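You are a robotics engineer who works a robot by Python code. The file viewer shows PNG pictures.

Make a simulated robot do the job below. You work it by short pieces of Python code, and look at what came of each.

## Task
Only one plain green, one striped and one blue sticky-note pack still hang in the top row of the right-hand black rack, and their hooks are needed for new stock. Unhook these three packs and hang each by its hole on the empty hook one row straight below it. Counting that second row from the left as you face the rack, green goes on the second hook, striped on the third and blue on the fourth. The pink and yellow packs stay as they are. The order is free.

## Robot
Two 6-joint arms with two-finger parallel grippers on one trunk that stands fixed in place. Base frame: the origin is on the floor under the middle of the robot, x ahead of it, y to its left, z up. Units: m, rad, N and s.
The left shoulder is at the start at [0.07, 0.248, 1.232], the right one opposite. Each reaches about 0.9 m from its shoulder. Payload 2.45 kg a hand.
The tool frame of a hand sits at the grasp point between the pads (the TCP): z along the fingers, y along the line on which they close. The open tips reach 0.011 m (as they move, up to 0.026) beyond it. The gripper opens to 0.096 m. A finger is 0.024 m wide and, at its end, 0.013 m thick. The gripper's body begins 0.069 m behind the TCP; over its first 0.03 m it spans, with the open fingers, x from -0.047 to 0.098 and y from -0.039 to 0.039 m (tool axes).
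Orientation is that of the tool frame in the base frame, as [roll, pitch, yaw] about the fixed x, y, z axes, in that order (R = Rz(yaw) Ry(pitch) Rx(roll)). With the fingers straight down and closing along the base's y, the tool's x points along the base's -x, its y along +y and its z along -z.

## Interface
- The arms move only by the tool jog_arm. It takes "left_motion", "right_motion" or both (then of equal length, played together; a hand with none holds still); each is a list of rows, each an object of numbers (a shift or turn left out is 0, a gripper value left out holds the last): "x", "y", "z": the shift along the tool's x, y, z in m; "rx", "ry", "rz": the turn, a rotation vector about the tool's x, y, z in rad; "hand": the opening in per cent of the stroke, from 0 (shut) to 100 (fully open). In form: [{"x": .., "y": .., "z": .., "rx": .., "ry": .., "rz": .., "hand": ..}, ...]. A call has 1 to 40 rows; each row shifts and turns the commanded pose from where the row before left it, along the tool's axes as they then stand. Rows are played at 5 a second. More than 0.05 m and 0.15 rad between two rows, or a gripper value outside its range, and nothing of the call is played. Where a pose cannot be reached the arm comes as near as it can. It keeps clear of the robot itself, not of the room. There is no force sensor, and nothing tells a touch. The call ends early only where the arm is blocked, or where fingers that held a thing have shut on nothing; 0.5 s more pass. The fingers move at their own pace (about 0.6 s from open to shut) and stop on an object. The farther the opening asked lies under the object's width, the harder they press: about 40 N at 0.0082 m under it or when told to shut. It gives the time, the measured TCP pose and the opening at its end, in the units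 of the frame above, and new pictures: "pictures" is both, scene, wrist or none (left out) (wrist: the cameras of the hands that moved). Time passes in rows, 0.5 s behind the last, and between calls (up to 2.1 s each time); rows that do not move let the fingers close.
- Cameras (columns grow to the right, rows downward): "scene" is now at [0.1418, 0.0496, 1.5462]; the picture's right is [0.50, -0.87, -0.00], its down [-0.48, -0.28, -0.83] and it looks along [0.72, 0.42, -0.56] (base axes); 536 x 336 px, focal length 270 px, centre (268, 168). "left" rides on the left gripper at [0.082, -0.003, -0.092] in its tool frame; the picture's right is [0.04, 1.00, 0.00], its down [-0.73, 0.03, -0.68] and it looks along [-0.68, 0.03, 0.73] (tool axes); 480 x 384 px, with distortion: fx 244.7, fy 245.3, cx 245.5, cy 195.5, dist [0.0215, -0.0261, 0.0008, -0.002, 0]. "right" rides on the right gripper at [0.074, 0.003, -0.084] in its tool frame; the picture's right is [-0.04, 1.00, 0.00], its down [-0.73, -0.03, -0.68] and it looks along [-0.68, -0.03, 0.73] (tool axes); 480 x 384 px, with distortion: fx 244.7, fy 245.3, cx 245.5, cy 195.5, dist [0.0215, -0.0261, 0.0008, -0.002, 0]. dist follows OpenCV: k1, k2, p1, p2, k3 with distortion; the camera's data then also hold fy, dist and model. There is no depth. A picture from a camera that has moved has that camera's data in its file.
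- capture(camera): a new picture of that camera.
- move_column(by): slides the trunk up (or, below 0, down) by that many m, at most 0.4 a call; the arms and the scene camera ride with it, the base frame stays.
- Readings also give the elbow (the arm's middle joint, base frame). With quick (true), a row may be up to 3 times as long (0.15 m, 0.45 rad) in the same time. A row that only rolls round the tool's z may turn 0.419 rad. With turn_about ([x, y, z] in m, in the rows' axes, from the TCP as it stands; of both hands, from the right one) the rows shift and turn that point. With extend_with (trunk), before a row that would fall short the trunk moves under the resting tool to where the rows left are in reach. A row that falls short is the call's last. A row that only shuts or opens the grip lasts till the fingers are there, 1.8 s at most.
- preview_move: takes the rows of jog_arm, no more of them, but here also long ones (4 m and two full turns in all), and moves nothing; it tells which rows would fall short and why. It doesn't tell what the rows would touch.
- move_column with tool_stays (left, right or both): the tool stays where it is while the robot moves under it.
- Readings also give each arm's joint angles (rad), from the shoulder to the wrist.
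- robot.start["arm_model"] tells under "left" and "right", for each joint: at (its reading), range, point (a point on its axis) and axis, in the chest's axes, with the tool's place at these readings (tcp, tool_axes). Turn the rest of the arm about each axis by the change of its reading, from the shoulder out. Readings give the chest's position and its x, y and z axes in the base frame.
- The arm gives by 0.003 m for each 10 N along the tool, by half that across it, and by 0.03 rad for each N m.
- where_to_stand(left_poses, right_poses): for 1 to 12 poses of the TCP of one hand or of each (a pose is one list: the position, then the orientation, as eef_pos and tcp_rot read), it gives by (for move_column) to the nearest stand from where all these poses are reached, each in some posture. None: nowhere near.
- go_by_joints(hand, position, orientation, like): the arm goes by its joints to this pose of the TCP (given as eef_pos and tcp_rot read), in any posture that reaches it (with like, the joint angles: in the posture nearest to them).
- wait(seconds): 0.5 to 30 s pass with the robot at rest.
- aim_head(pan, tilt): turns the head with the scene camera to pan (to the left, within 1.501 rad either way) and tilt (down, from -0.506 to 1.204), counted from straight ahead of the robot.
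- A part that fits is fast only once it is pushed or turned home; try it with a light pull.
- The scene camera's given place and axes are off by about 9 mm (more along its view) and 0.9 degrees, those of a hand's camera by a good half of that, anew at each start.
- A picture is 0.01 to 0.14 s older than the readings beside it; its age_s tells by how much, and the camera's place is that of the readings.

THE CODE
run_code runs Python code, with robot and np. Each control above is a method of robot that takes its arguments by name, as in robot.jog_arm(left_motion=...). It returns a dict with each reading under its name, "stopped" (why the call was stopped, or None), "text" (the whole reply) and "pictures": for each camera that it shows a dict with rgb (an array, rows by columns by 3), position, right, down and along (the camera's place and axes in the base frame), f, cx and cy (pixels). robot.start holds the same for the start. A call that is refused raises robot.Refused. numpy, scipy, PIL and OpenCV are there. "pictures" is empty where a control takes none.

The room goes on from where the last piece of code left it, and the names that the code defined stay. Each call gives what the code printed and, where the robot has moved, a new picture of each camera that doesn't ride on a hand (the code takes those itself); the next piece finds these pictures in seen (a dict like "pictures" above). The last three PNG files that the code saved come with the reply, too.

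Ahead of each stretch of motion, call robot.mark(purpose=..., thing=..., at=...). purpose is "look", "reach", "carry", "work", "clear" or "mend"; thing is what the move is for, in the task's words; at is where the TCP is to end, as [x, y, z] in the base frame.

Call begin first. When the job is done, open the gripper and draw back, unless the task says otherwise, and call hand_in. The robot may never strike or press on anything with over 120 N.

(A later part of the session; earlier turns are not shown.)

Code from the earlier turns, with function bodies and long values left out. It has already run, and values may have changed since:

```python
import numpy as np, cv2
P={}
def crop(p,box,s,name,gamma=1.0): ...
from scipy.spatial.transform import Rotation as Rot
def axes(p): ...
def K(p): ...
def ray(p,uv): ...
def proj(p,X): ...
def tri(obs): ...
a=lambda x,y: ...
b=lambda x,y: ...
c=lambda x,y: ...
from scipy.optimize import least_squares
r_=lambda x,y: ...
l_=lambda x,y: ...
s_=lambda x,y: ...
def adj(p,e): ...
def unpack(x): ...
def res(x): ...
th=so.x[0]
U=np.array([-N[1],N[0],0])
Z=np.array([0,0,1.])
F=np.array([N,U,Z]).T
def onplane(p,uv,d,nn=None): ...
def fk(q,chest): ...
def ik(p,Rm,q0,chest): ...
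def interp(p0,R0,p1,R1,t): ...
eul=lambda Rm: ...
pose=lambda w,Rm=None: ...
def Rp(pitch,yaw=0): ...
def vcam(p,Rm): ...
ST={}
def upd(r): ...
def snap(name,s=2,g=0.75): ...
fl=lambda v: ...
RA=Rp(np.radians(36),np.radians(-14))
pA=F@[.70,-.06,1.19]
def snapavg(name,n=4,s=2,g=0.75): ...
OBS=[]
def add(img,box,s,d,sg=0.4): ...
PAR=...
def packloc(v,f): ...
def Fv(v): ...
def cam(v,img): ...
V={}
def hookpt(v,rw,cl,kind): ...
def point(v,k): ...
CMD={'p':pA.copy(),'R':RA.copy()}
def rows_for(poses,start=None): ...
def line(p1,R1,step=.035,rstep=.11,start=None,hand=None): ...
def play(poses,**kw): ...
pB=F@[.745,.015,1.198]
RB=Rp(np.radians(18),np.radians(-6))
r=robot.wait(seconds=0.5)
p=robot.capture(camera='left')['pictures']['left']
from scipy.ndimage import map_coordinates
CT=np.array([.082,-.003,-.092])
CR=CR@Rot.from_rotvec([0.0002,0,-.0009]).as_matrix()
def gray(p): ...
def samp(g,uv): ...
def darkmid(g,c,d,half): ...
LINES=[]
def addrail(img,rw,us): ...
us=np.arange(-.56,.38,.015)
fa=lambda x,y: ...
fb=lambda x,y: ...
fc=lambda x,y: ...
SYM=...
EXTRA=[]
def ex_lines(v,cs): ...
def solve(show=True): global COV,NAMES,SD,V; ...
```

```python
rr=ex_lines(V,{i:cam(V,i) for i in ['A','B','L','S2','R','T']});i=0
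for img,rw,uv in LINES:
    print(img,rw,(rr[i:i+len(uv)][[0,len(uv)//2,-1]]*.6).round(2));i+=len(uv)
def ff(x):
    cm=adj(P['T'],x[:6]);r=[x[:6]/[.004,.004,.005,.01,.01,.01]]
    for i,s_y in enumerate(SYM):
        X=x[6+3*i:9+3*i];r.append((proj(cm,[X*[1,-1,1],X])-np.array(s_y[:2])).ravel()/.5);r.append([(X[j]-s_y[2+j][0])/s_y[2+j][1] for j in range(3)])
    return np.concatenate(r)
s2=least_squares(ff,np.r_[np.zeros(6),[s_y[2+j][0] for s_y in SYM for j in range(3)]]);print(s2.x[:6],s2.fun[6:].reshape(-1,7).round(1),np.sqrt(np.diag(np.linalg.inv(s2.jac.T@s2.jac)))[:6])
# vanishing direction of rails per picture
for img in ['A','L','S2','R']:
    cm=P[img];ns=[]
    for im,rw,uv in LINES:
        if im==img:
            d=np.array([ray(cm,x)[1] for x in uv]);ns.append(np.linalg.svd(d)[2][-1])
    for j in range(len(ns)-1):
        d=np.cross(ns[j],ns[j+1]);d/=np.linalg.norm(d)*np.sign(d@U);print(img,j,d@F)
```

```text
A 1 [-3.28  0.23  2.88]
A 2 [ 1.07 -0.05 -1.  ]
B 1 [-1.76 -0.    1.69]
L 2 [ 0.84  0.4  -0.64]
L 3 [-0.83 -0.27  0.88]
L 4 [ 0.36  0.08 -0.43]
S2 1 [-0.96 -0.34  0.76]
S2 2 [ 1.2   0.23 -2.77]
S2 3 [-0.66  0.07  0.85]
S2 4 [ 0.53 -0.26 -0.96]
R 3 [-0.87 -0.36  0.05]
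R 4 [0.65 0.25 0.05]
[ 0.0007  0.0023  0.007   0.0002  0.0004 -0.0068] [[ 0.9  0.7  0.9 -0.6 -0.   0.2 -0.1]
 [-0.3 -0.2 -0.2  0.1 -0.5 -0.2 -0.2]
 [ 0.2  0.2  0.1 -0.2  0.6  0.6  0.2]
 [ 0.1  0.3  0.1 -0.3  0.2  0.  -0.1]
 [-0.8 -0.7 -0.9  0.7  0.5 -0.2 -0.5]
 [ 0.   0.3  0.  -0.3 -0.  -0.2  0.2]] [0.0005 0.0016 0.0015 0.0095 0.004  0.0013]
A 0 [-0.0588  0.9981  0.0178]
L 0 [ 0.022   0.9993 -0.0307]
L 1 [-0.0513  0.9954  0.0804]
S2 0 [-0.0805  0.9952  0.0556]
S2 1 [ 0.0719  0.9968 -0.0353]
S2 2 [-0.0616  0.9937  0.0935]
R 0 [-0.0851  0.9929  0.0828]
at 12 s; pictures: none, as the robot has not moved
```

```python
for rw in(1,2,3,4):PAR['sz%d'%rw]=(0,.02);PAR['sn%d'%rw]=(0,.01);PAR['dd%d'%rw]=(0,.006)
def railpt(v,rw,u): return np.array([v['d0']+v['dd%d'%rw]+v['sn%d'%rw]*(u+.1),u,v['z%d'%rw]+v['sz%d'%rw]*(u+.1)])
def hookpt(v,rw,cl,kind):
    h='%d%d'%(rw,cl);dl=v.get('dl'+h,0)
    l,z={'r':(0,0),'b':(v['Lb']+dl,0),'t':(v['Lt']+dl,v['zt'])}[kind] if isinstance(kind,str) else (kind,0)
    return railpt(v,rw,v['u'+h])+Rot.from_rotvec([0,v['pit']+v.get('hp'+h,0),v.get('hy'+h,0)]).apply([-l,0,z])
def ex_lines(v,cs):
    r=[];Fm=Fv(v)
    for img,rw,uv in LINES:
        cm=cs[img];xy=cv2.undistortPoints(uv.reshape(-1,1,2),K(cm),np.array(cm.get('dist',np.zeros(5))))[:,0]
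        d=np.c_[xy,np.ones(len(xy))]@axes(cm).T;nn=np.cross(Fm@(railpt(v,rw,0)+[v['rn'],0,v['rz%d'%rw]])-cm['position'],Fm@[v['sn%d'%rw],1,v['sz%d'%rw]]);nn/=np.linalg.norm(nn)
        r.append(d@nn*cm['f']/.6)
    for i,s_y in enumerate(SYM):
        x,y,z=[v['nsy%d_%d'%(i,j)] for j in range(3)]
        r.append((proj(cs['T'],[[x,-y,z],[x,y,z]])-np.array(s_y[:2])).ravel()/.6)
    return np.concatenate(r)
EXTRA[:]=[ex_lines]
solve()
def report():
    for rw in(1,2):
        for cl in(2,3,4):print((rw,cl),*[k+str(point(V,('h',rw,cl,k))@F) for k in 'rbt'])
    for cl in(2,3,4):print('pack',cl,point(V,('p',cl,'hole'))@F,[round(V['p%d%s'%(cl,k)]+(V['th']-th)*(k=='rz'),4) for k in('rn','ru','rz')])
report()
```

```text
rms 0.4015155884617691 cost 74.04044218999616
th=0.7871(5.5) d0=0.9467(4.5) Lb=0.0873(3.3) Lt=0.1037(3.3) zt=0.0093(0.4) w=0.0422(0.2) ht=0.0105(0.3) hm=0.0243(0.4) hb=0.1078(0.6) tf=0.0065(1.1) logo_u=0.0306(0.3) logo_z=0.0027(0.4) bar_u=0.0230(0.4) bar_z=-0.0914(0.5) wb=0.0394(0.4) z1=1.2820(1.5) dd1=-0.0015(3.7) z2=1.0474(1.7) dd2=0.0017(3.6) z3=0.7400(4.9) dd3=-0.0002(3.3) z4=0.4357(8.6) dd4=0.0000(4.0) eS0=-0.0001(3.3) eS1=0.0044(3.3) eS2=-0.0088(2.8) eS3=-0.0005(4.2) eS4=-0.0137(3.8) eS5=-0.0170(2.4) eL0=0.0008(0.3) eL1=0.0014(1.0) eL2=0.0058(1.0) eL3=0.0038(3.5) eL4=0.0001(2.3) eL5=-0.0059(1.4) fL=0.0003(2.5) u21=0.2636(6.9) u22=0.0640(5.6) u23=-0.1281(5.3) u24=-0.3125(5.6) u25=-0.4952(6.2) u13=-0.1216(5.1) p3l=0.0457(2.5) p3rn=-0.0106(4.3) p3ru=-0.0067(12.5) p3rz=0.0026(14.5) u15=-0.4360(5.5) u14=-0.2712(5.2) p4l=0.0505(2.6) p4rn=0.0131(5.1) p4ru=-0.0003(11.5) p4rz=-0.0273(10.4) p5l=0.0391(3.4) p5rn=0.0048(8.5) p5ru=0.0176(19.1) p5rz=0.0174(21.1) u12=0.0552(5.2) p2l=0.0394(2.6) p2rn=-0.0140(4.6) p2ru=0.0011(13.6) p2rz=-0.0335(14.9) pit=0.0053(21.2) hp21=0.0001(43.7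) hy21=0.0120(33.4) dl21=-0.0031(7.0) hp22=-0.0021(24.4) hy22=-0.0152(17.4) dl22=0.0051(4.5) hp23=-0.0043(22.1) hy23=0.0077(13.7) dl23=0.0046(3.6) hp24=-0.0080(21.1) hy24=0.0185(20.7) dl24=0.0041(3.2) hp25=-0.0156(28.1) hy25=0.0007(23.7) dl25=0.0035(3.8) hp13=-0.0016(22.0) hy13=-0.0073(13.4) dl13=0.0116(3.8) hp15=0.0004(20.7) hy15=-0.0068(25.6) dl15=0.0019(3.3) hp14=0.0024(21.3) hy14=-0.0166(26.7) dl14=0.0016(3.2) hp12=0.0067(24.0) hy12=0.0095(10.6) dl12=0.0023(3.6) rz1=0.0029(0.9) rz2=-0.0001(1.2) rz3=-0.0009(3.1) rz4=-0.0033(4.4) rn=0.0120(2.2) sz1=0.0233(2.2) sn1=0.0004(5.8) sz2=-0.0000(3.2) sn2=-0.0007(6.3) sz3=0.0256(7.0) sn3=-0.0001(6.3) sz4=0.0035(9.2) sn4=-0.0014(6.1)
(1, 2) r[0.944  0.0733 1.2856] b[0.8545 0.0708 1.2867] t[0.8382 0.0703 1.2962]
(1, 3) r[ 0.9474 -0.1034  1.2815] b[ 0.8484 -0.1046  1.2819] t[ 0.8321 -0.1048  1.2913]
(1, 4) r[ 0.9502 -0.253   1.278 ] b[ 0.8613 -0.2532  1.2787] t[ 0.8451 -0.2533  1.2882]
(2, 2) r[0.9469 0.0823 1.0474] b[0.8545 0.0819 1.0477] t[0.8382 0.0818 1.0571]
(2, 3) r[ 0.9507 -0.1098  1.0474] b[ 0.8588 -0.1123  1.0475] t[ 0.8425 -0.1127  1.0569]
(2, 4) r[ 0.9544 -0.2942  1.0474] b[ 0.8631 -0.2976  1.0472] t[ 0.8467 -0.2983  1.0565]
pack 2 [0.9047 0.0722 1.2861] [np.float64(-0.014), np.float64(0.0011), np.float64(-0.0143)]
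pack 3 [ 0.9017 -0.104   1.2817] [np.float64(-0.0106), np.float64(-0.0067), np.float64(0.0218)]
pack 4 [ 0.8997 -0.2531  1.2784] [np.float64(0.0131), np.float64(-0.0003), np.float64(-0.008)]
at 12 s; pictures: none, as the robot has not moved
```

```python
for n_ in list(PAR):
    if n_[:2] in('hp','hy'):PAR[n_]=(0,.006)
    if n_[:2]=='sn':PAR[n_]=(0,.003)
PAR['pit']=(0,.006)
solve(False);print(V['th'],SD['th'])
th=V['th'];N=np.array([np.cos(th),np.sin(th),0]);U=np.array([-N[1],N[0],0]);F=np.array([N,U,Z]).T;RG=np.array([-Z,U,N]).T
report()
h=point(V,('p',2,'hole'))@F
robot.mark(purpose='reach',thing='green sticky-note pack',at=fl(F@(h-[0,0,.068])))
def settle():
    r=robot.wait(seconds=0.5);upd(r)
def toolcam(p):
    Rm=axes(p)@CR.T;return p['position']-Rm@CT,Rm
def look(name,n=3):
    settle();p=snapavg(name,n);tp,tR=toolcam(p);print('  by cam: tcp',tp@F,'-cmd mm',(tp-CMD['p'])@F*1e3,'rot',Rot.from_matrix(tR@CMD['R'].T).as_rotvec()@F)
play(line(F@[.825,h[1],h[2]-.068],RG));look('C')
```

```text
rms 0.4113806051717351 cost 77.73527556118378
0.7876639395750404 0.003204155062246572
(1, 2) r[0.9463 0.0545 1.286 ] b[0.8557 0.054  1.2866] t[0.8393 0.0539 1.2962]
(1, 3) r[ 0.9462 -0.1219  1.2819] b[ 0.847  -0.1217  1.2822] t[ 0.8306 -0.1217  1.2917]
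(1, 4) r[ 0.9461 -0.271   1.2784] b[ 0.8568 -0.2708  1.279 ] t[ 0.8404 -0.2708  1.2886]
(2, 2) r[0.9499 0.0647 1.0471] b[0.8561 0.065  1.0476] t[0.8397 0.065  1.0572]
(2, 3) r[ 0.9499 -0.1292  1.0472] b[ 0.8566 -0.1294  1.0475] t[ 0.8402 -0.1294  1.057 ]
(2, 4) r[ 0.95   -0.3144  1.0472] b[ 0.8569 -0.3145  1.0475] t[ 0.8405 -0.3145  1.0569]
pack 2 [0.9057 0.0542 1.2863] [np.float64(-0.014), np.float64(0.0019), np.float64(-0.0343)]
pack 3 [ 0.8996 -0.1218  1.2821] [np.float64(-0.0107), np.float64(-0.0067), np.float64(0.001)]
pack 4 [ 0.8946 -0.2709  1.2788] [np.float64(0.0128), np.float64(-0.0009), np.float64(-0.028)]
t 14.2 stopped None tcp [0.8238 0.0534 1.2195] rot(N,U,Z) [ 0.0017 -0.0007  0.0023] gap 0.0959 q [ 2.838  1.201  0.     2.115  0.058  1.379 -1.112] chest [0.0035 0.0018 1.2321]
  meas-cmd mm [-1.1683 -0.8914  1.2158] rot [ 0.0017 -0.0007  0.0023]
t 14.9 stopped None tcp [0.824  0.0534 1.2191] rot(N,U,Z) [0.0028 0.0002 0.0053] gap 0.0959 q [ 2.838  1.201  0.     2.115  0.059  1.379 -1.112] chest [0.0036 0.002  1.2321]
  by cam: tcp [0.8242 0.052  1.219 ] -cmd mm [-0.7617 -2.2858  0.7124] rot [ 0.0015 -0.001   0.0005]
at 17 s; pictures: scene, C.png
```

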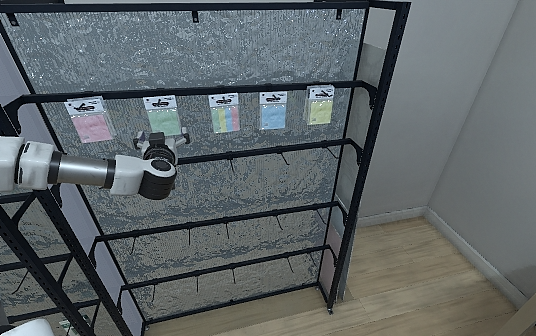

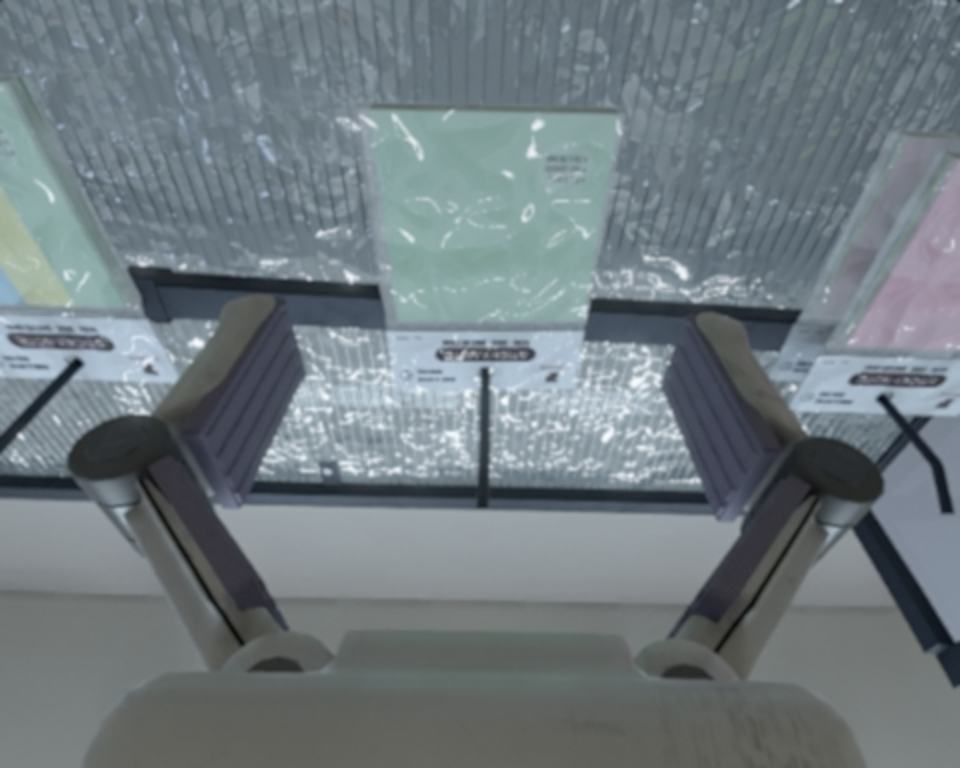

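```python
def over(img,box,s,name,keys=None,pts3=None,g=1.0):
    crop(P[img],box,s,name,g);im=cv2.imread(name);cm=cam(V,img)
    X=[point(V,k) for k in (keys or [])]+list(pts3 if pts3 is not None else [])
    for i,uv in enumerate(proj(cm,np.array(X))):
        c_=(uv-box[:2])*s
        if keys and i<len(keys):print(keys[i],c_.round())
        cv2.circle(im,(int(c_[0]),int(c_[1])),2,(0,0,255),-1)
    cv2.imwrite(name,im)
pk=lambda cl,t='p':[(t,cl,f) for f in('hole','TL','TR','ML','MR','BL','BR','logo','bar')]
hk=lambda rw,cl:[('h',rw,cl,k) for k in 'rbt']
over('C',(175,45,320,262),5,'a.png',pk(2)+hk(1,2))
over('C',(185,155,300,262),9,'b.png',pk(2)+hk(1,2))
over('C',(0,120,110,235),8,'c.png',pk(3)+hk(1,3))
```

```text
('p', 2, 'hole') [344. 704.]
('p', 2, 'TL') [565. 746.]
('p', 2, 'TR') [116. 746.]
('p', 2, 'ML') [595. 594.]
('p', 2, 'MR') [ 95. 592.]
('p', 2, 'BL') [696.  51.]
('p', 2, 'BR') [29. 33.]
('p', 2, 'logo') [509. 714.]
('p', 2, 'bar') [541. 192.]
('h', 1, 2, 'r') [347. 575.]
('h', 1, 2, 'b') [340. 919.]
('h', 1, 2, 't') [ 336. 1047.]
('p', 2, 'hole') [529. 276.]
('p', 2, 'TL') [928. 352.]
('p', 2, 'TR') [119. 352.]
('p', 2, 'ML') [982.  80.]
('p', 2, 'MR') [81. 75.]
('p', 2, 'BL') [1163. -899.]
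('p', 2, 'BR') [ -38. -930.]
('p', 2, 'logo') [826. 296.]
('p', 2, 'bar') [ 884. -644.]
('h', 1, 2, 'r') [534.  45.]
('h', 1, 2, 'b') [522. 664.]
('h', 1, 2, 't') [515. 895.]
('p', 3, 'hole') [307. 477.]
('p', 3, 'TL') [742. 560.]
('p', 3, 'TR') [-20. 542.]
('p', 3, 'ML') [606. 295.]
('p', 3, 'MR') [-225.  277.]
('p', 3, 'BL') [  37. -657.]
('p', 3, 'BR') [-656. -497.]
('p', 3, 'logo') [605. 503.]
('p', 3, 'bar') [ -53. -411.]
('h', 1, 3, 'r') [536. 239.]
('h', 1, 3, 'b') [-49. 857.]
('h', 1, 3, 't') [-114. 1076.]
at 17 s; pictures: a.png, b.png, c.png
```

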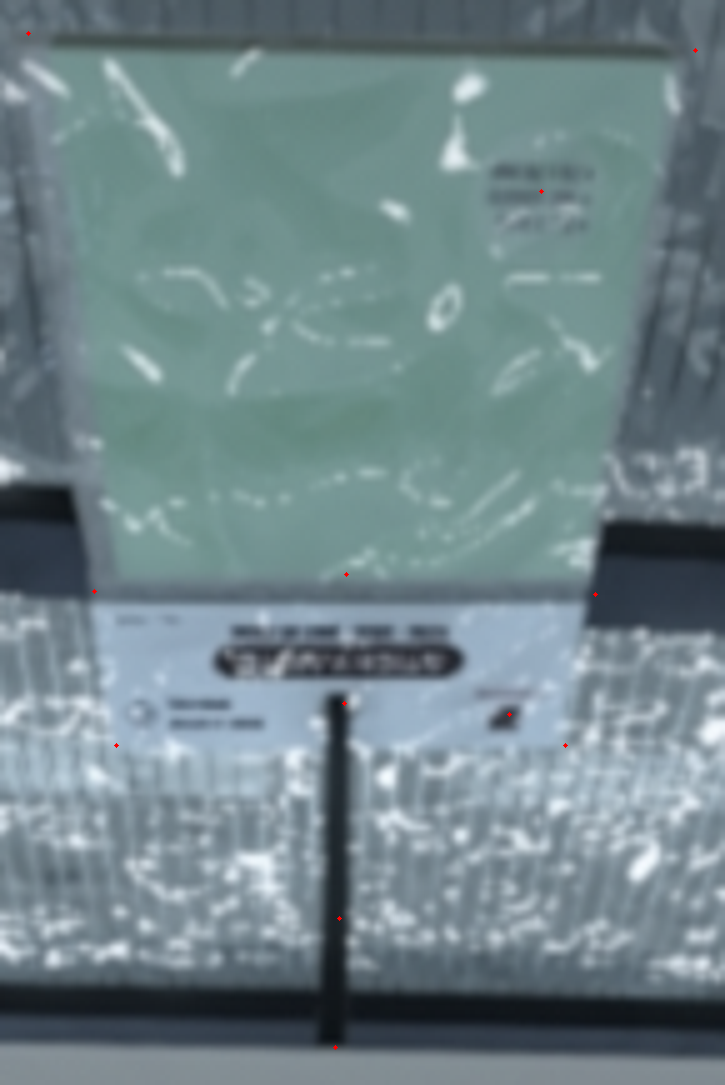

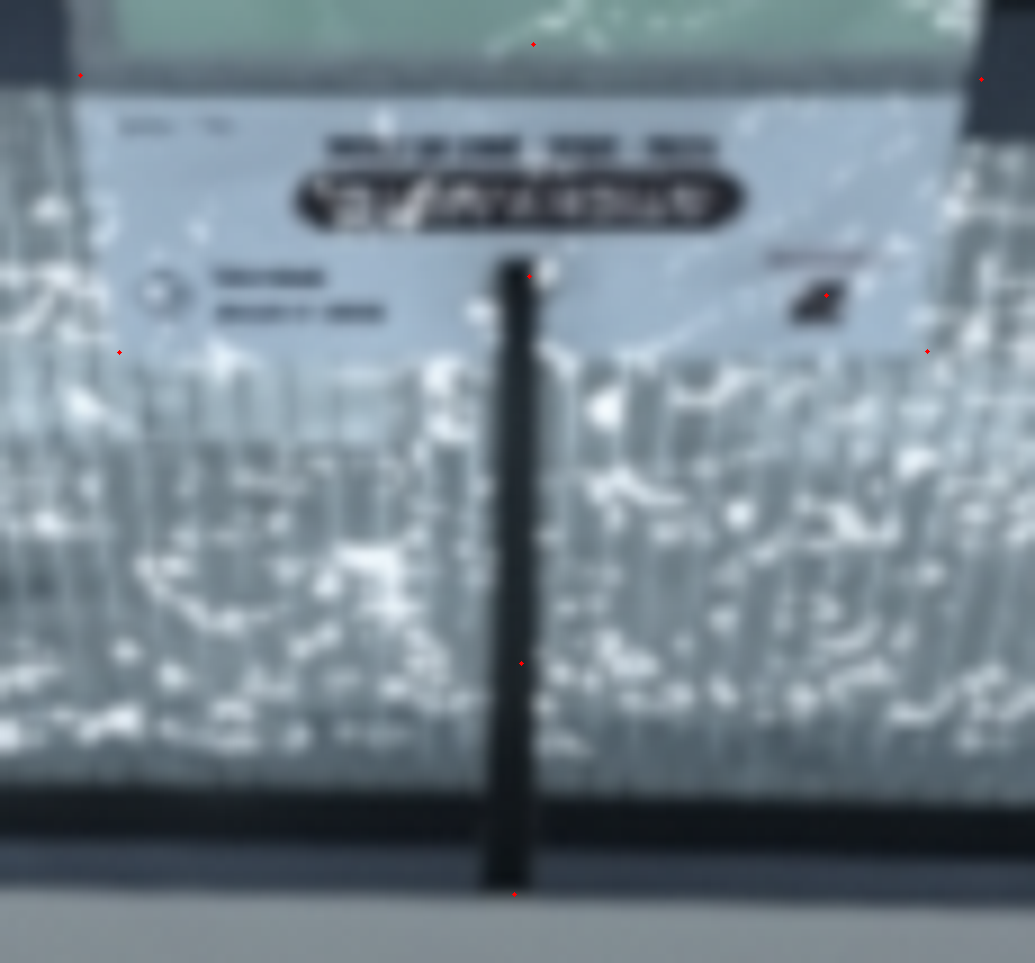

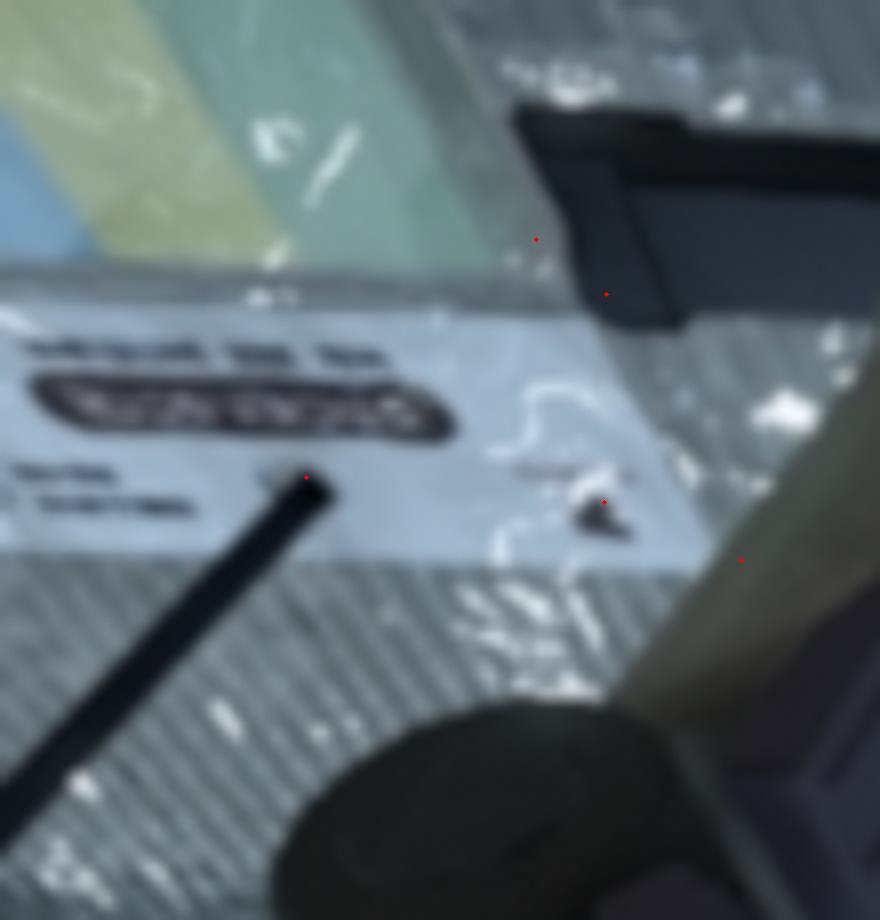

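```python
PAR['ow']=(.021,.005);PAR['oz']=(-.011,.005);PAR['wm']=(.041,.005)
def packloc(v,f):
    return np.array({'hole':(0,0,0),'TL':(0,v['w'],v['ht']),'TR':(0,-v['w'],v['ht']),'ML':(0,v['w'],-v['hm']),'MR':(0,-v['w'],-v['hm']),'BL':(-v['tf'],v['wb'],-v['hb']),'BR':(-v['tf'],-v['wb'],-v['hb']),'logo':(0,v['logo_u'],v['logo_z']),'bar':(-v['tf'],v['bar_u'],v['bar_z']),'OL':(0,v['ow'],v['oz']),'OR':(0,-v['ow'],v['oz'])}[f])
add('C',(185,155),9,{('p',2,'OL'):(746,200),('p',2,'OR'):(294,200),('p',2,'ML'):(968,95),('p',2,'MR'):(75,91),('p',2,'TL'):(925,357,.7),('p',2,'TR'):(112,360,.9),('p',2,'logo'):(817,303),('p',2,'hole'):(517,287,.8),('h',1,2,'t'):(507,885,.8)})
add('C',(175,45),5,{('p',2,'BL'):(683,58,1),('p',2,'BR'):(30,48,1.5),('p',2,'bar'):(538,197,.7)})
add('C',(0,120),8,{('p',3,'OL'):(452,417,.7),('p',3,'OR'):(34,400,.7),('p',3,'hole'):(305,494,.6),('p',3,'ML'):(583,316,.6),('p',3,'logo'):(598,517,.6)})
add('B',(255,105),7,{('p',2,'OL'):(462,677),('p',2,'OR'):(201,665)})
add('B',(0,80),6,{('p',4,'OL'):(336,582),('p',4,'OR'):(137,562),('p',3,'OL'):(1046,648)})
add('A',(195,150),8,{('p',3,'OL'):(508,696),('p',3,'OR'):(258,674)})
us=np.arange(-.14,.25,.01);addrail('C',1,us)
for i in range(6):
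    for im in 'LABC':PAR['n%s_%d'%(im,i)]=(0,.0006 if i<3 else .0015)
solve();report()
```

```text
C 1 16 12 0.19 [[75.0, 147.0], [389.0, 165.0]]
rms 0.4414947115143846 cost 93.05522745771928
th=0.7874(3.0) d0=0.9486(4.3) Lb=0.0882(3.0) Lt=0.1047(3.0) zt=0.0094(0.3) w=0.0421(0.2) ht=0.0101(0.3) hm=0.0244(0.3) hb=0.1079(0.5) tf=0.0052(1.0) logo_u=0.0307(0.2) logo_z=0.0024(0.3) bar_u=0.0232(0.4) bar_z=-0.0916(0.5) wb=0.0394(0.4) z1=1.2833(1.2) dd1=-0.0018(3.6) z2=1.0482(1.4) dd2=0.0012(3.5) z3=0.7403(4.3) dd3=-0.0003(3.3) z4=0.4357(8.1) dd4=0.0009(3.9) eS0=0.0008(3.0) eS1=0.0048(3.2) eS2=-0.0092(2.6) eS3=0.0010(4.0) eS4=-0.0144(3.5) eS5=-0.0170(2.3) eL0=0.0008(0.3) eL1=0.0015(0.9) eL2=0.0059(0.9) eL3=0.0015(3.2) eL4=0.0001(2.1) eL5=-0.0058(1.3) fL=0.0002(2.4) u21=0.2624(4.1) u22=0.0645(3.0) u23=-0.1293(2.7) u24=-0.3142(3.1) u25=-0.4950(3.7) u13=-0.1217(2.6) p3l=0.0485(2.1) p3rn=-0.0133(4.0) p3ru=-0.0004(11.5) p3rz=0.0134(10.2) u15=-0.4360(3.1) u14=-0.2707(2.7) p4l=0.0530(2.1) p4rn=0.0139(4.8) p4ru=0.0084(11.0) p4rz=-0.0265(8.4) p5l=0.0419(3.0) p5rn=0.0046(8.3) p5ru=0.0231(19.9) p5rz=0.0221(20.5) u12=0.0541(2.7) p2l=0.0418(2.0) p2rn=-0.0129(3.7) p2ru=0.0045(11.3) p2rz=-0.0391(8.3) pit=0.0036(5.2) hp21=-0.0001(6.0) hy21=0.0005(6.0) dl21=-0.0034(4.7) hp22=0.0013(5.6) hy22=-0.0030(5.7) dl22=0.0055(3.1) hp23=-0.0002(5.3) hy23=0.0011(5.5) dl23=0.0050(3.1) hp24=-0.0012(5.1) hy24=0.0012(5.8) dl24=0.0048(2.9) hp25=-0.0013(5.9) hy25=-0.0003(5.9) dl25=0.0045(3.1) hp13=-0.0026(4.3) hy13=-0.0015(5.2) dl13=0.0123(3.2) hp15=0.0001(4.5) hy15=-0.0005(5.9) dl15=0.0028(3.1) hp14=0.0019(4.3) hy14=-0.0012(5.9) dl14=0.0024(3.0) hp12=0.0058(5.5) hy12=0.0021(4.4) dl12=0.0022(3.0) rz1=0.0030(0.6) rz2=0.0004(0.9) rz3=0.0005(2.6) rz4=-0.0022(4.0) rn=0.0108(1.9) sz1=0.0234(2.0) sn1=0.0001(2.5) sz2=-0.0003(2.5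) sn2=-0.0005(2.7) sz3=0.0252(4.7) sn3=0.0001(2.7) sz4=0.0018(6.5) sn4=-0.0003(2.7) ow=0.0220(0.2) oz=-0.0112(0.3) wm=0.0410(5.0)
  out B ('p', 3, 'hole') [-0.9  0.3]
(1, 2) r[0.9468 0.0539 1.2869] b[0.8564 0.0537 1.2877] t[0.84   0.0537 1.2973]
(1, 3) r[ 0.9468 -0.122   1.2828] b[ 0.8462 -0.1218  1.2829] t[ 0.8298 -0.1218  1.2923]
(1, 4) r[ 0.9467 -0.271   1.2793] b[ 0.856  -0.2708  1.2798] t[ 0.8396 -0.2708  1.2893]
(2, 2) r[0.9497 0.0642 1.0481] b[0.8559 0.0645 1.0486] t[0.8396 0.0646 1.0581]
(2, 3) r[ 0.9498 -0.1296  1.0482] b[ 0.8565 -0.1296  1.0485] t[ 0.8401 -0.1297  1.058 ]
(2, 4) r[ 0.9498 -0.3145  1.0482] b[ 0.8567 -0.3146  1.0485] t[ 0.8403 -0.3146  1.0579]
pack 2 [0.905  0.0538 1.2873] [np.float64(-0.0129), np.float64(0.0045), np.float64(-0.0394)]
pack 3 [ 0.8982 -0.1219  1.2828] [np.float64(-0.0133), np.float64(-0.0004), np.float64(0.0131)]
pack 4 [ 0.8937 -0.2709  1.2796] [np.float64(0.0139), np.float64(0.0084), np.float64(-0.0268)]
at 17 s; pictures: none, as the robot has not moved
```

```python
def best(img):
    return toolcam(adj(P[img],np.array([V.get('n%s_%d'%(img,i),0) for i in range(6)])))
tp,tR=best('C');print((tp-CMD['p'])@F*1e3,Rot.from_matrix(tR@CMD['R'].T).as_rotvec()@F)
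OFF=tp-CMD['p']
def grasp_pose(cl,k=.8):
    rv=np.array([V['p%drn'%cl],0,V['p%drz'%cl]]);Rm=Rot.from_rotvec(F@rv*k).as_matrix()@RG
    return point(V,('p',cl,'hole'))+Rot.from_rotvec(F@rv).apply([0,0,-.068]),Rm
pg,Rg=grasp_pose(2);print(pg@F)
ps=line(pg-OFF-N*.02,Rg,step=.03);ps+=line(pg-OFF,Rg,step=.012,start=ps[-1])
r=play(ps,pictures='wrist');crop(r['pictures']['left'],(0,0,480,384),2,'a.png',.75)
```

```text
[-0.6932 -1.916   0.2174] [ 0.0014 -0.0009  0.0009]
[0.905  0.0529 1.2193]
t 20.5 stopped None tcp [0.9043 0.053  1.2185] rot(N,U,Z) [-0.0107  0.0011 -0.0337] gap 0.0959 q [ 2.672  1.059  0.     1.819  0.051  1.114 -0.902] chest [0.004  0.0022 1.2321]
  meas-cmd mm [-1.4226 -1.7799 -0.5714] rot [-0.0004  0.0011 -0.0024]
at 21 s; pictures: scene, a.png
```

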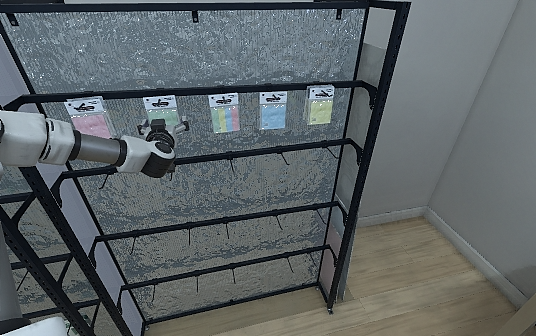

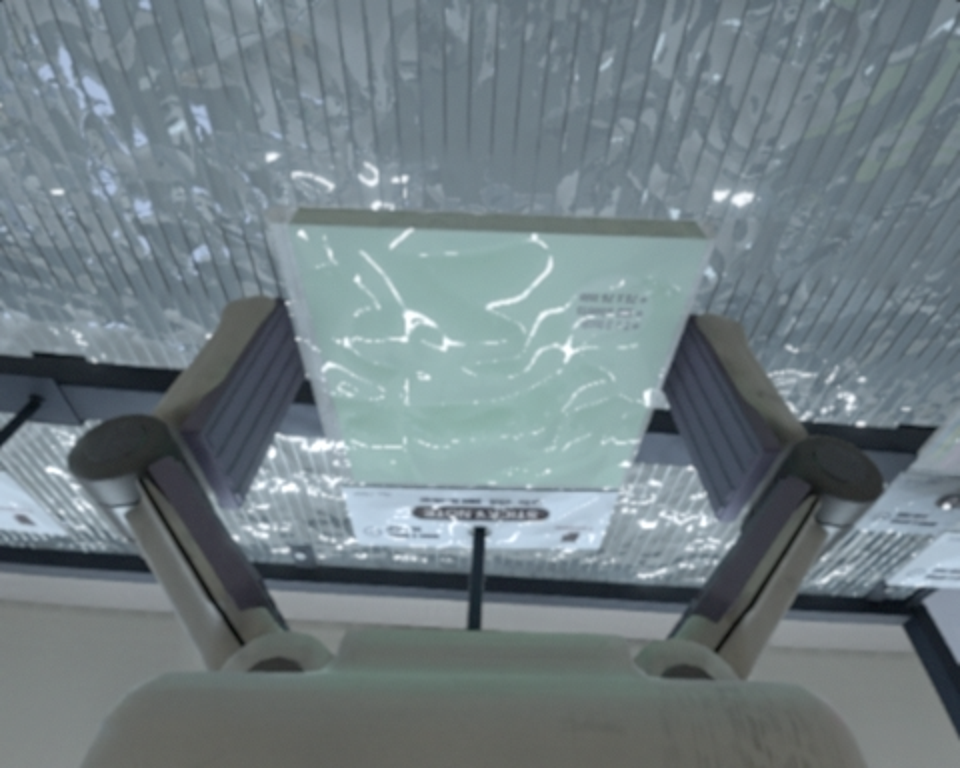

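```python
snapavg('D',2)
r=play([(CMD['p'],CMD['R'],78)]);snapavg('E',3)
over('D',(125,95,365,320),4,'a.png',pk(2));over('E',(165,230,320,320),7,'b.png',pk(2))
crop(P['E'],(0,0,480,384),2,'c.png',.75)
```

```text
t 21.9 stopped None tcp [0.9049 0.053  1.2187] rot(N,U,Z) [-0.0112  0.0036 -0.0347] gap 0.0831 q [ 2.672  1.059  0.     1.817  0.054  1.108 -0.904] chest [0.0039 0.0021 1.2322]
  meas-cmd mm [-0.8569 -1.7812 -0.3714] rot [-0.0008  0.0036 -0.0034]
('p', 2, 'hole') [455. 681.]
('p', 2, 'TL') [695. 717.]
('p', 2, 'TR') [207. 709.]
('p', 2, 'ML') [738. 599.]
('p', 2, 'MR') [172. 586.]
('p', 2, 'BL') [925.  82.]
('p', 2, 'BR') [21. 46.]
('p', 2, 'logo') [636. 692.]
('p', 2, 'bar') [708. 233.]
('p', 2, 'hole') [524. 262.]
('p', 2, 'TL') [947. 326.]
('p', 2, 'TR') [ 87. 310.]
('p', 2, 'ML') [1026.  118.]
('p', 2, 'MR') [28. 95.]
('p', 2, 'BL') [1369. -788.]
('p', 2, 'BR') [-230. -855.]
('p', 2, 'logo') [844. 282.]
('p', 2, 'bar') [ 982. -523.]
at 22 s; pictures: scene, a.png, b.png, c.png
```

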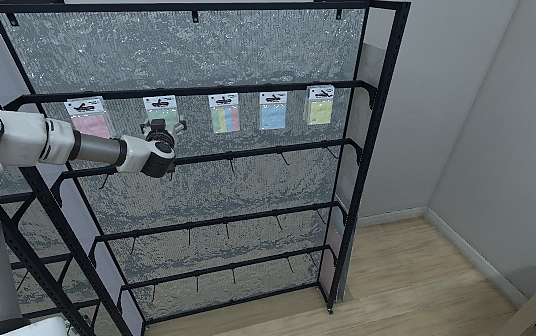

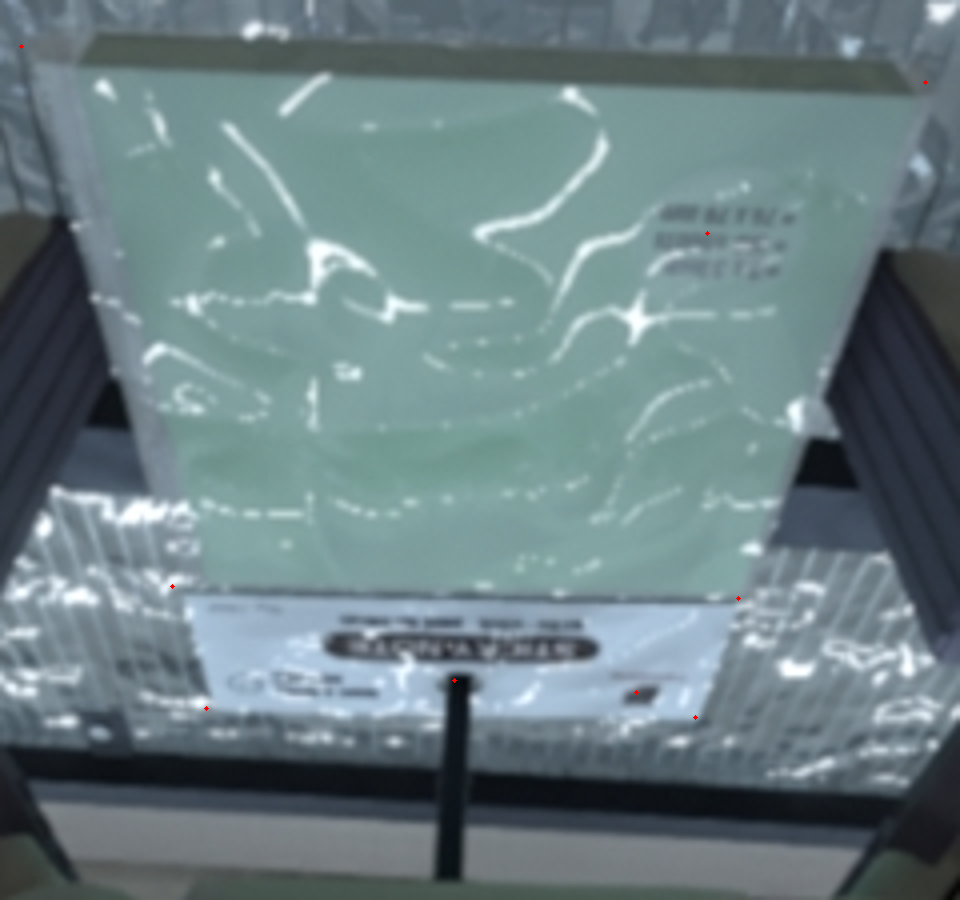

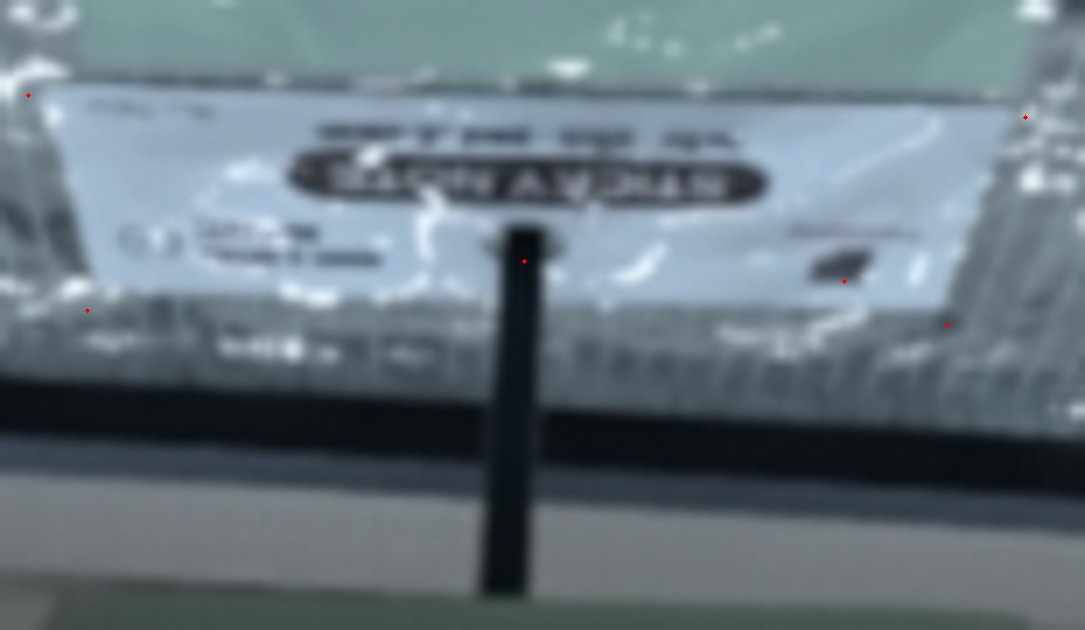

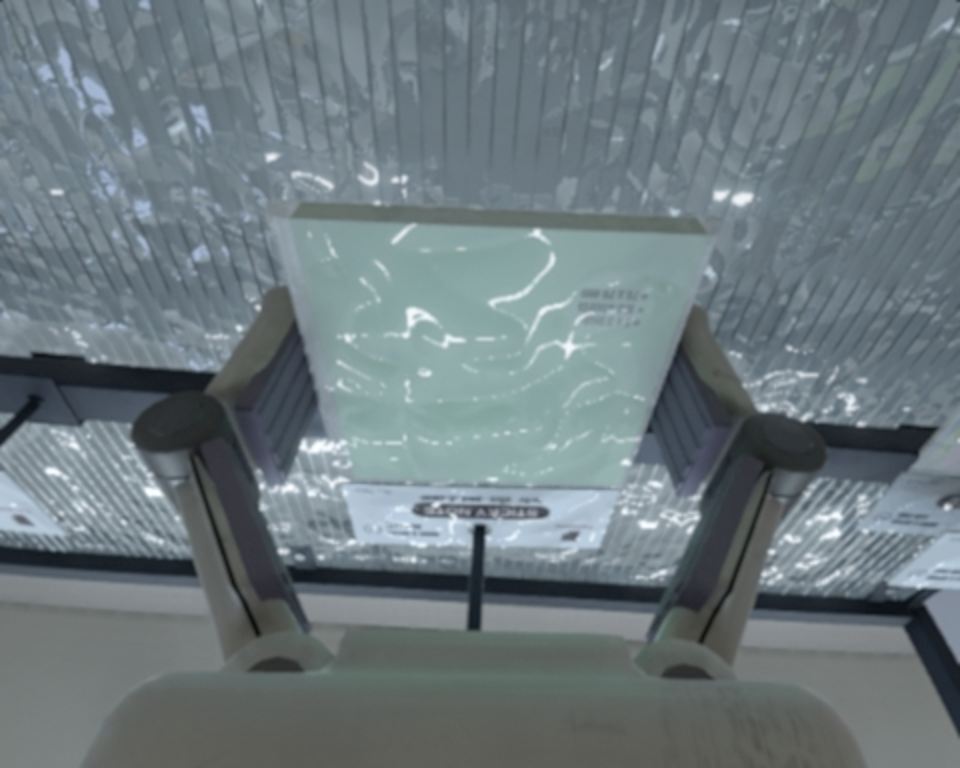

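```python
over('D',(165,230,320,320),7,'b.png',pk(2)+[('p',2,'OL'),('p',2,'OR')])
over('D',(0,165,80,280),8,'a.png',hk(1,3)+[('p',3,'logo'),('p',3,'TL')])
crop(P['E'],(225,252,255,277),30,'c.png')
```

```text
('p', 2, 'hole') [515. 247.]
('p', 2, 'TL') [936. 310.]
('p', 2, 'TR') [ 82. 295.]
('p', 2, 'ML') [1012.  103.]
('p', 2, 'MR') [21. 81.]
('p', 2, 'BL') [1339. -801.]
('p', 2, 'BR') [-243. -864.]
('p', 2, 'logo') [833. 266.]
('p', 2, 'bar') [ 959. -537.]
('p', 2, 'OL') [760. 185.]
('p', 2, 'OR') [274. 175.]
('h', 1, 3, 'r') [108. 280.]
('h', 1, 3, 'b') [-686. 1286.]
('h', 1, 3, 't') [-565. 1482.]
('p', 3, 'logo') [ 66. 752.]
('p', 3, 'TL') [257. 817.]
at 22 s; pictures: b.png, a.png, c.png
```

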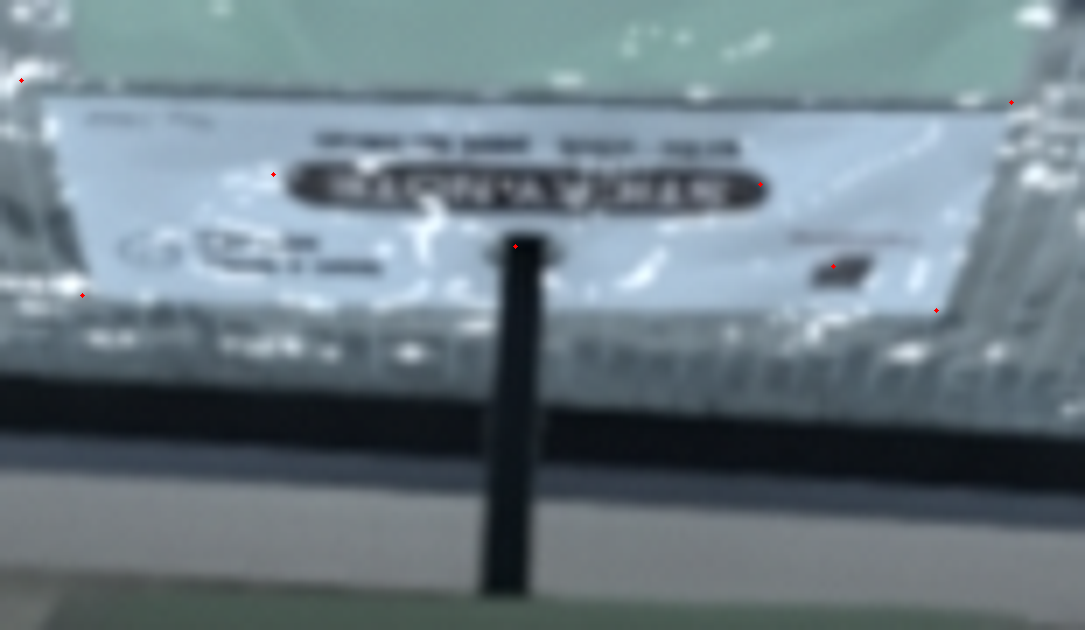

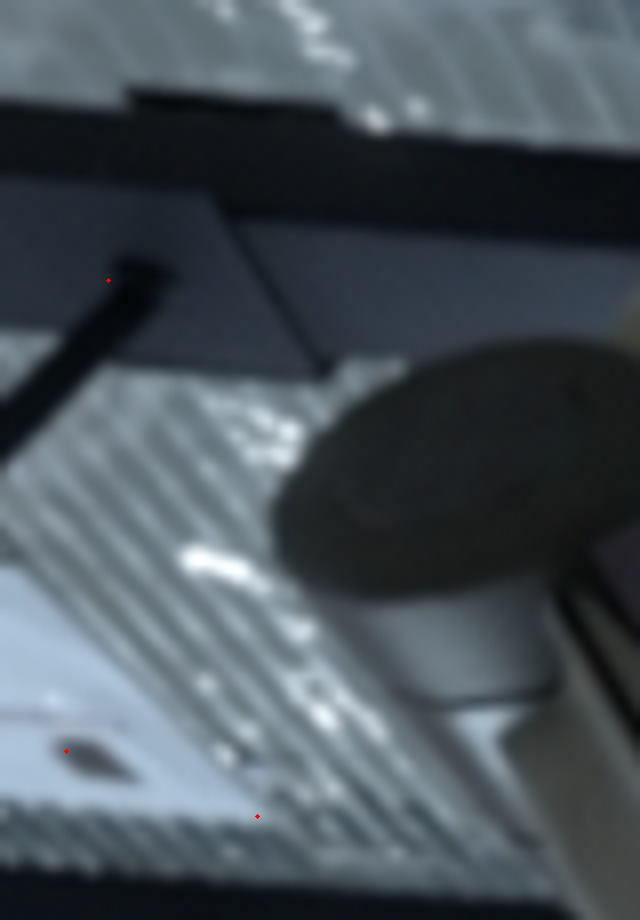

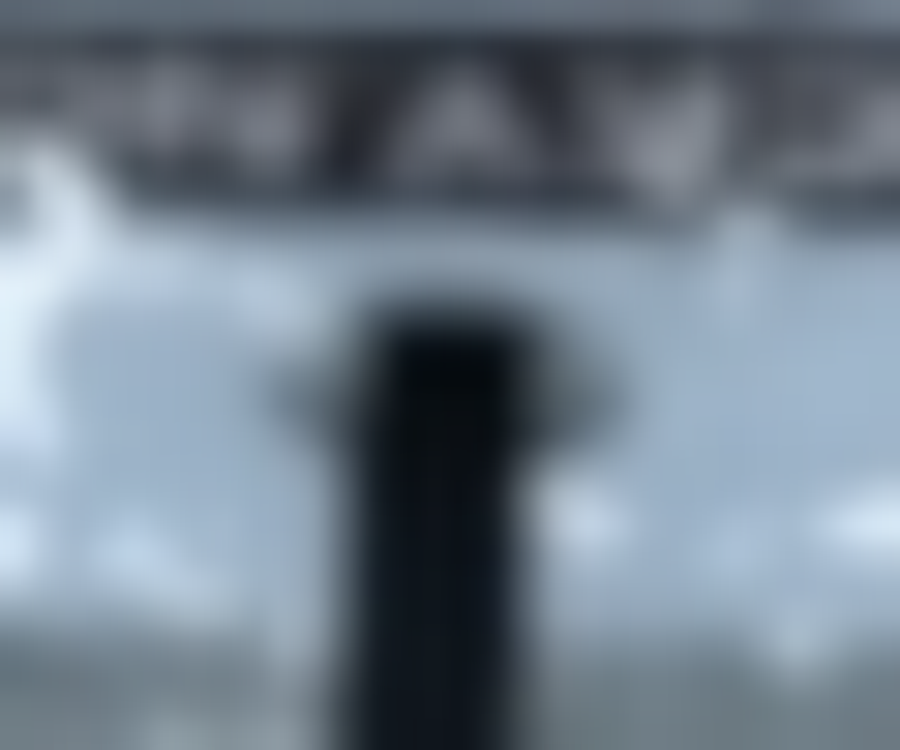

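```python
_pl=packloc
def packloc(v,f): return np.array([0,0,-.002]) if f=='HC' else _pl(v,f)
add('D',(165,230),7,{('p',2,'OL'):(771,191),('p',2,'OR'):(286,183),('p',2,'ML'):(1010,113),('p',2,'MR'):(42,96),('p',2,'TL'):(944,315),('p',2,'TR'):(96,301,.6),('p',2,'logo'):(841,272),('p',2,'HC'):(524,253)})
add('D',(125,95),4,{('p',2,'bar'):(718,241,1)})
add('D',(0,165),8,{('h',1,3,'r'):(143,285,1),('p',3,'logo'):(94,760,.6),('p',3,'TL'):(280,823,.7)})
for i in range(6):PAR['nD_%d'%i]=(0,.0006 if i<3 else .0015)
solve();report()
HUV=(239.8,265.2)
print(P['D']['position'],P['E']['position'],Rot.from_matrix(axes(P['D']).T@axes(P['E'])).as_rotvec())
tp,tR=best('D');print('off',(tp-CMD['p'])@F*1e3,Rot.from_matrix(tR@CMD['R'].T).as_rotvec()@F)
Hw=onplane(cam(V,'D'),HUV,point(V,('p',2,'HC'))[2],Z);HT=tR.T@(Hw-tp);print(Hw@F,HT)
```

```text
rms 0.47130008269040286 cost 106.07565867118859
th=0.7883(2.9) d0=0.9503(3.9) Lb=0.0888(2.8) Lt=0.1053(2.8) zt=0.0094(0.3) w=0.0421(0.2) ht=0.0099(0.3) hm=0.0245(0.3) hb=0.1082(0.4) tf=0.0049(0.8) logo_u=0.0307(0.2) logo_z=0.0022(0.3) bar_u=0.0234(0.3) bar_z=-0.0919(0.4) wb=0.0395(0.3) z1=1.2844(1.1) dd1=-0.0026(3.6) z2=1.0486(1.3) dd2=0.0006(3.5) z3=0.7397(4.1) dd3=0.0000(3.3) z4=0.4341(7.9) dd4=0.0020(3.9) eS0=0.0010(3.0) eS1=0.0057(3.3) eS2=-0.0103(2.5) eS3=0.0028(4.0) eS4=-0.0147(3.5) eS5=-0.0175(2.3) eL0=0.0007(0.3) eL1=0.0014(0.9) eL2=0.0053(0.9) eL3=-0.0008(2.9) eL4=0.0010(2.0) eL5=-0.0058(1.3) fL=0.0007(2.4) u21=0.2625(4.0) u22=0.0643(2.9) u23=-0.1301(2.6) u24=-0.3154(3.0) u25=-0.4964(3.5) u13=-0.1222(2.6) p3l=0.0497(0.8) p3rn=-0.0139(3.9) p3ru=-0.0001(10.7) p3rz=0.0120(9.0) u15=-0.4371(3.1) u14=-0.2714(2.6) p4l=0.0542(1.1) p4rn=0.0140(4.8) p4ru=0.0105(10.5) p4rz=-0.0265(8.3) p5l=0.0429(2.5) p5rn=0.0049(8.4) p5ru=0.0245(20.1) p5rz=0.0248(20.3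) u12=0.0538(2.6) p2l=0.0430(0.9) p2rn=-0.0124(3.3) p2ru=0.0011(8.5) p2rz=-0.0435(5.0) pit=0.0017(4.8) hp21=-0.0001(6.0) hy21=0.0005(6.0) dl21=-0.0037(4.7) hp22=0.0014(5.6) hy22=-0.0030(5.7) dl22=0.0054(3.1) hp23=-0.0000(5.3) hy23=0.0010(5.5) dl23=0.0050(3.1) hp24=-0.0008(5.0) hy24=0.0010(5.7) dl24=0.0048(2.9) hp25=-0.0014(5.9) hy25=-0.0004(5.9) dl25=0.0045(3.1) hp13=-0.0033(4.1) hy13=-0.0005(5.1) dl13=0.0127(3.1) hp15=-0.0006(4.5) hy15=-0.0004(5.9) dl15=0.0033(3.0) hp14=0.0009(4.2) hy14=-0.0008(5.8) dl14=0.0031(2.9) hp12=0.0055(5.4) hy12=0.0017(4.3) dl12=0.0027(2.9) rz1=0.0029(0.5) rz2=0.0008(0.7) rz3=0.0013(2.2) rz4=-0.0011(3.5) rn=0.0098(1.0) sz1=0.0229(1.9) sn1=0.0000(2.5) sz2=-0.0010(2.5) sn2=-0.0004(2.7) sz3=0.0249(4.7) sn3=0.0001(2.7) sz4=0.0018(6.5) sn4=-0.0003(2.7) ow=0.0221(0.1) oz=-0.0114(0.3) wm=0.0410(5.0)
  out B ('p', 3, 'hole') [-0.9  0.5]
  out D ('p', 2, 'ML') [ 1.  -0.2]
  out D ('p', 2, 'HC') [ 0.3 -1.2]
(1, 2) r[0.9477 0.0544 1.2879] b[0.8562 0.0542 1.2886] t[0.8398 0.0542 1.2981]
(1, 3) r[ 0.9478 -0.1216  1.2839] b[ 0.8463 -0.1216  1.2837] t[ 0.8298 -0.1217  1.2931]
(1, 4) r[ 0.9479 -0.2708  1.2805] b[ 0.856  -0.2707  1.2807] t[ 0.8396 -0.2707  1.2901]
(2, 2) r[0.9508 0.0649 1.0484] b[0.8566 0.0651 1.0487] t[0.8402 0.0651 1.0582]
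(2, 3) r[ 0.951  -0.1295  1.0486] b[ 0.8572 -0.1296  1.0488] t[ 0.8408 -0.1297  1.0582]
(2, 4) r[ 0.9512 -0.3148  1.0488] b[ 0.8575 -0.3149  1.0489] t[ 0.8411 -0.3149  1.0583]
pack 2 [0.9048 0.0543 1.2882] [np.float64(-0.0124), np.float64(0.0011), np.float64(-0.0429)]
pack 3 [ 0.8981 -0.1216  1.2838] [np.float64(-0.0139), np.float64(-0.0001), np.float64(0.0126)]
pack 4 [ 0.8938 -0.2707  1.2806] [np.float64(0.014), np.float64(0.0105), np.float64(-0.0259)]
[0.5362 0.6136 1.1381] [0.5379 0.6135 1.1384] [ 0.0027  0.0018 -0.0015]
off [-0.41   -1.7839  0.0297] [ 0.0008  0.002  -0.0032]
[0.9045 0.054  1.2862] [-0.0671  0.0003 -0.0009]
at 22 s; pictures: none, as the robot has not moved
```

```python
OFF=F@[-.0007,-.0018,0]
def hp(w,Rm=None,hand=None):
    Rm=RG if Rm is None else Rm
    return (F@np.array(w)-Rm@HT-OFF,Rm,hand)
def holecmd(): return (CMD['p']+OFF+CMD['R']@HT)@F
h0=holecmd();print(h0)
robot.mark(purpose='carry',thing='green sticky-note pack',at=fl(hp([.905,.065,1.047])[0]))
Rg=CMD['R'];Rmid=interp(h0,Rg,h0,RG,.5)[1]
ps=[hp(h0+[-.003,0,.002],Rg),hp(h0+[-.017,0.0001,.002],Rmid),hp(h0+[-.032,0.0002,.002]),hp([.858,h0[1]+.0002,h0[2]+.002])]
play(ps);look('F')
over('F',(165,230,320,320),7,'b.png',hk(1,2))
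crop(P['F'],(215,252,265,307),16,'c.png')
```

```text
[0.9041 0.0541 1.2862]
t 23.6 stopped None tcp [0.8592 0.0547 1.2201] rot(N,U,Z) [0.0006 0.0027 0.0025] gap 0.0831 q [ 2.768  1.129  0.     1.988  0.073  1.274 -1.026] chest [0.0037 0.0022 1.2322]
  meas-cmd mm [-0.4508 -1.0456 -0.9642] rot [0.0006 0.0027 0.0025]
t 24.5 stopped None tcp [0.859  0.0546 1.2203] rot(N,U,Z) [0.0005 0.0027 0.0035] gap 0.0831 q [ 2.77   1.129  0.     1.99   0.073  1.274 -1.026] chest [0.0038 0.0021 1.2321]
  by cam: tcp [0.8599 0.0551 1.2209] -cmd mm [ 0.2469 -0.6664 -0.1396] rot [-0.0008  0.0008  0.0008]
('h', 1, 2, 'r') [ 528. -349.]
('h', 1, 2, 'b') [509. 276.]
('h', 1, 2, 't') [502. 496.]
at 26 s; pictures: scene, F.png, b.png, c.png
```

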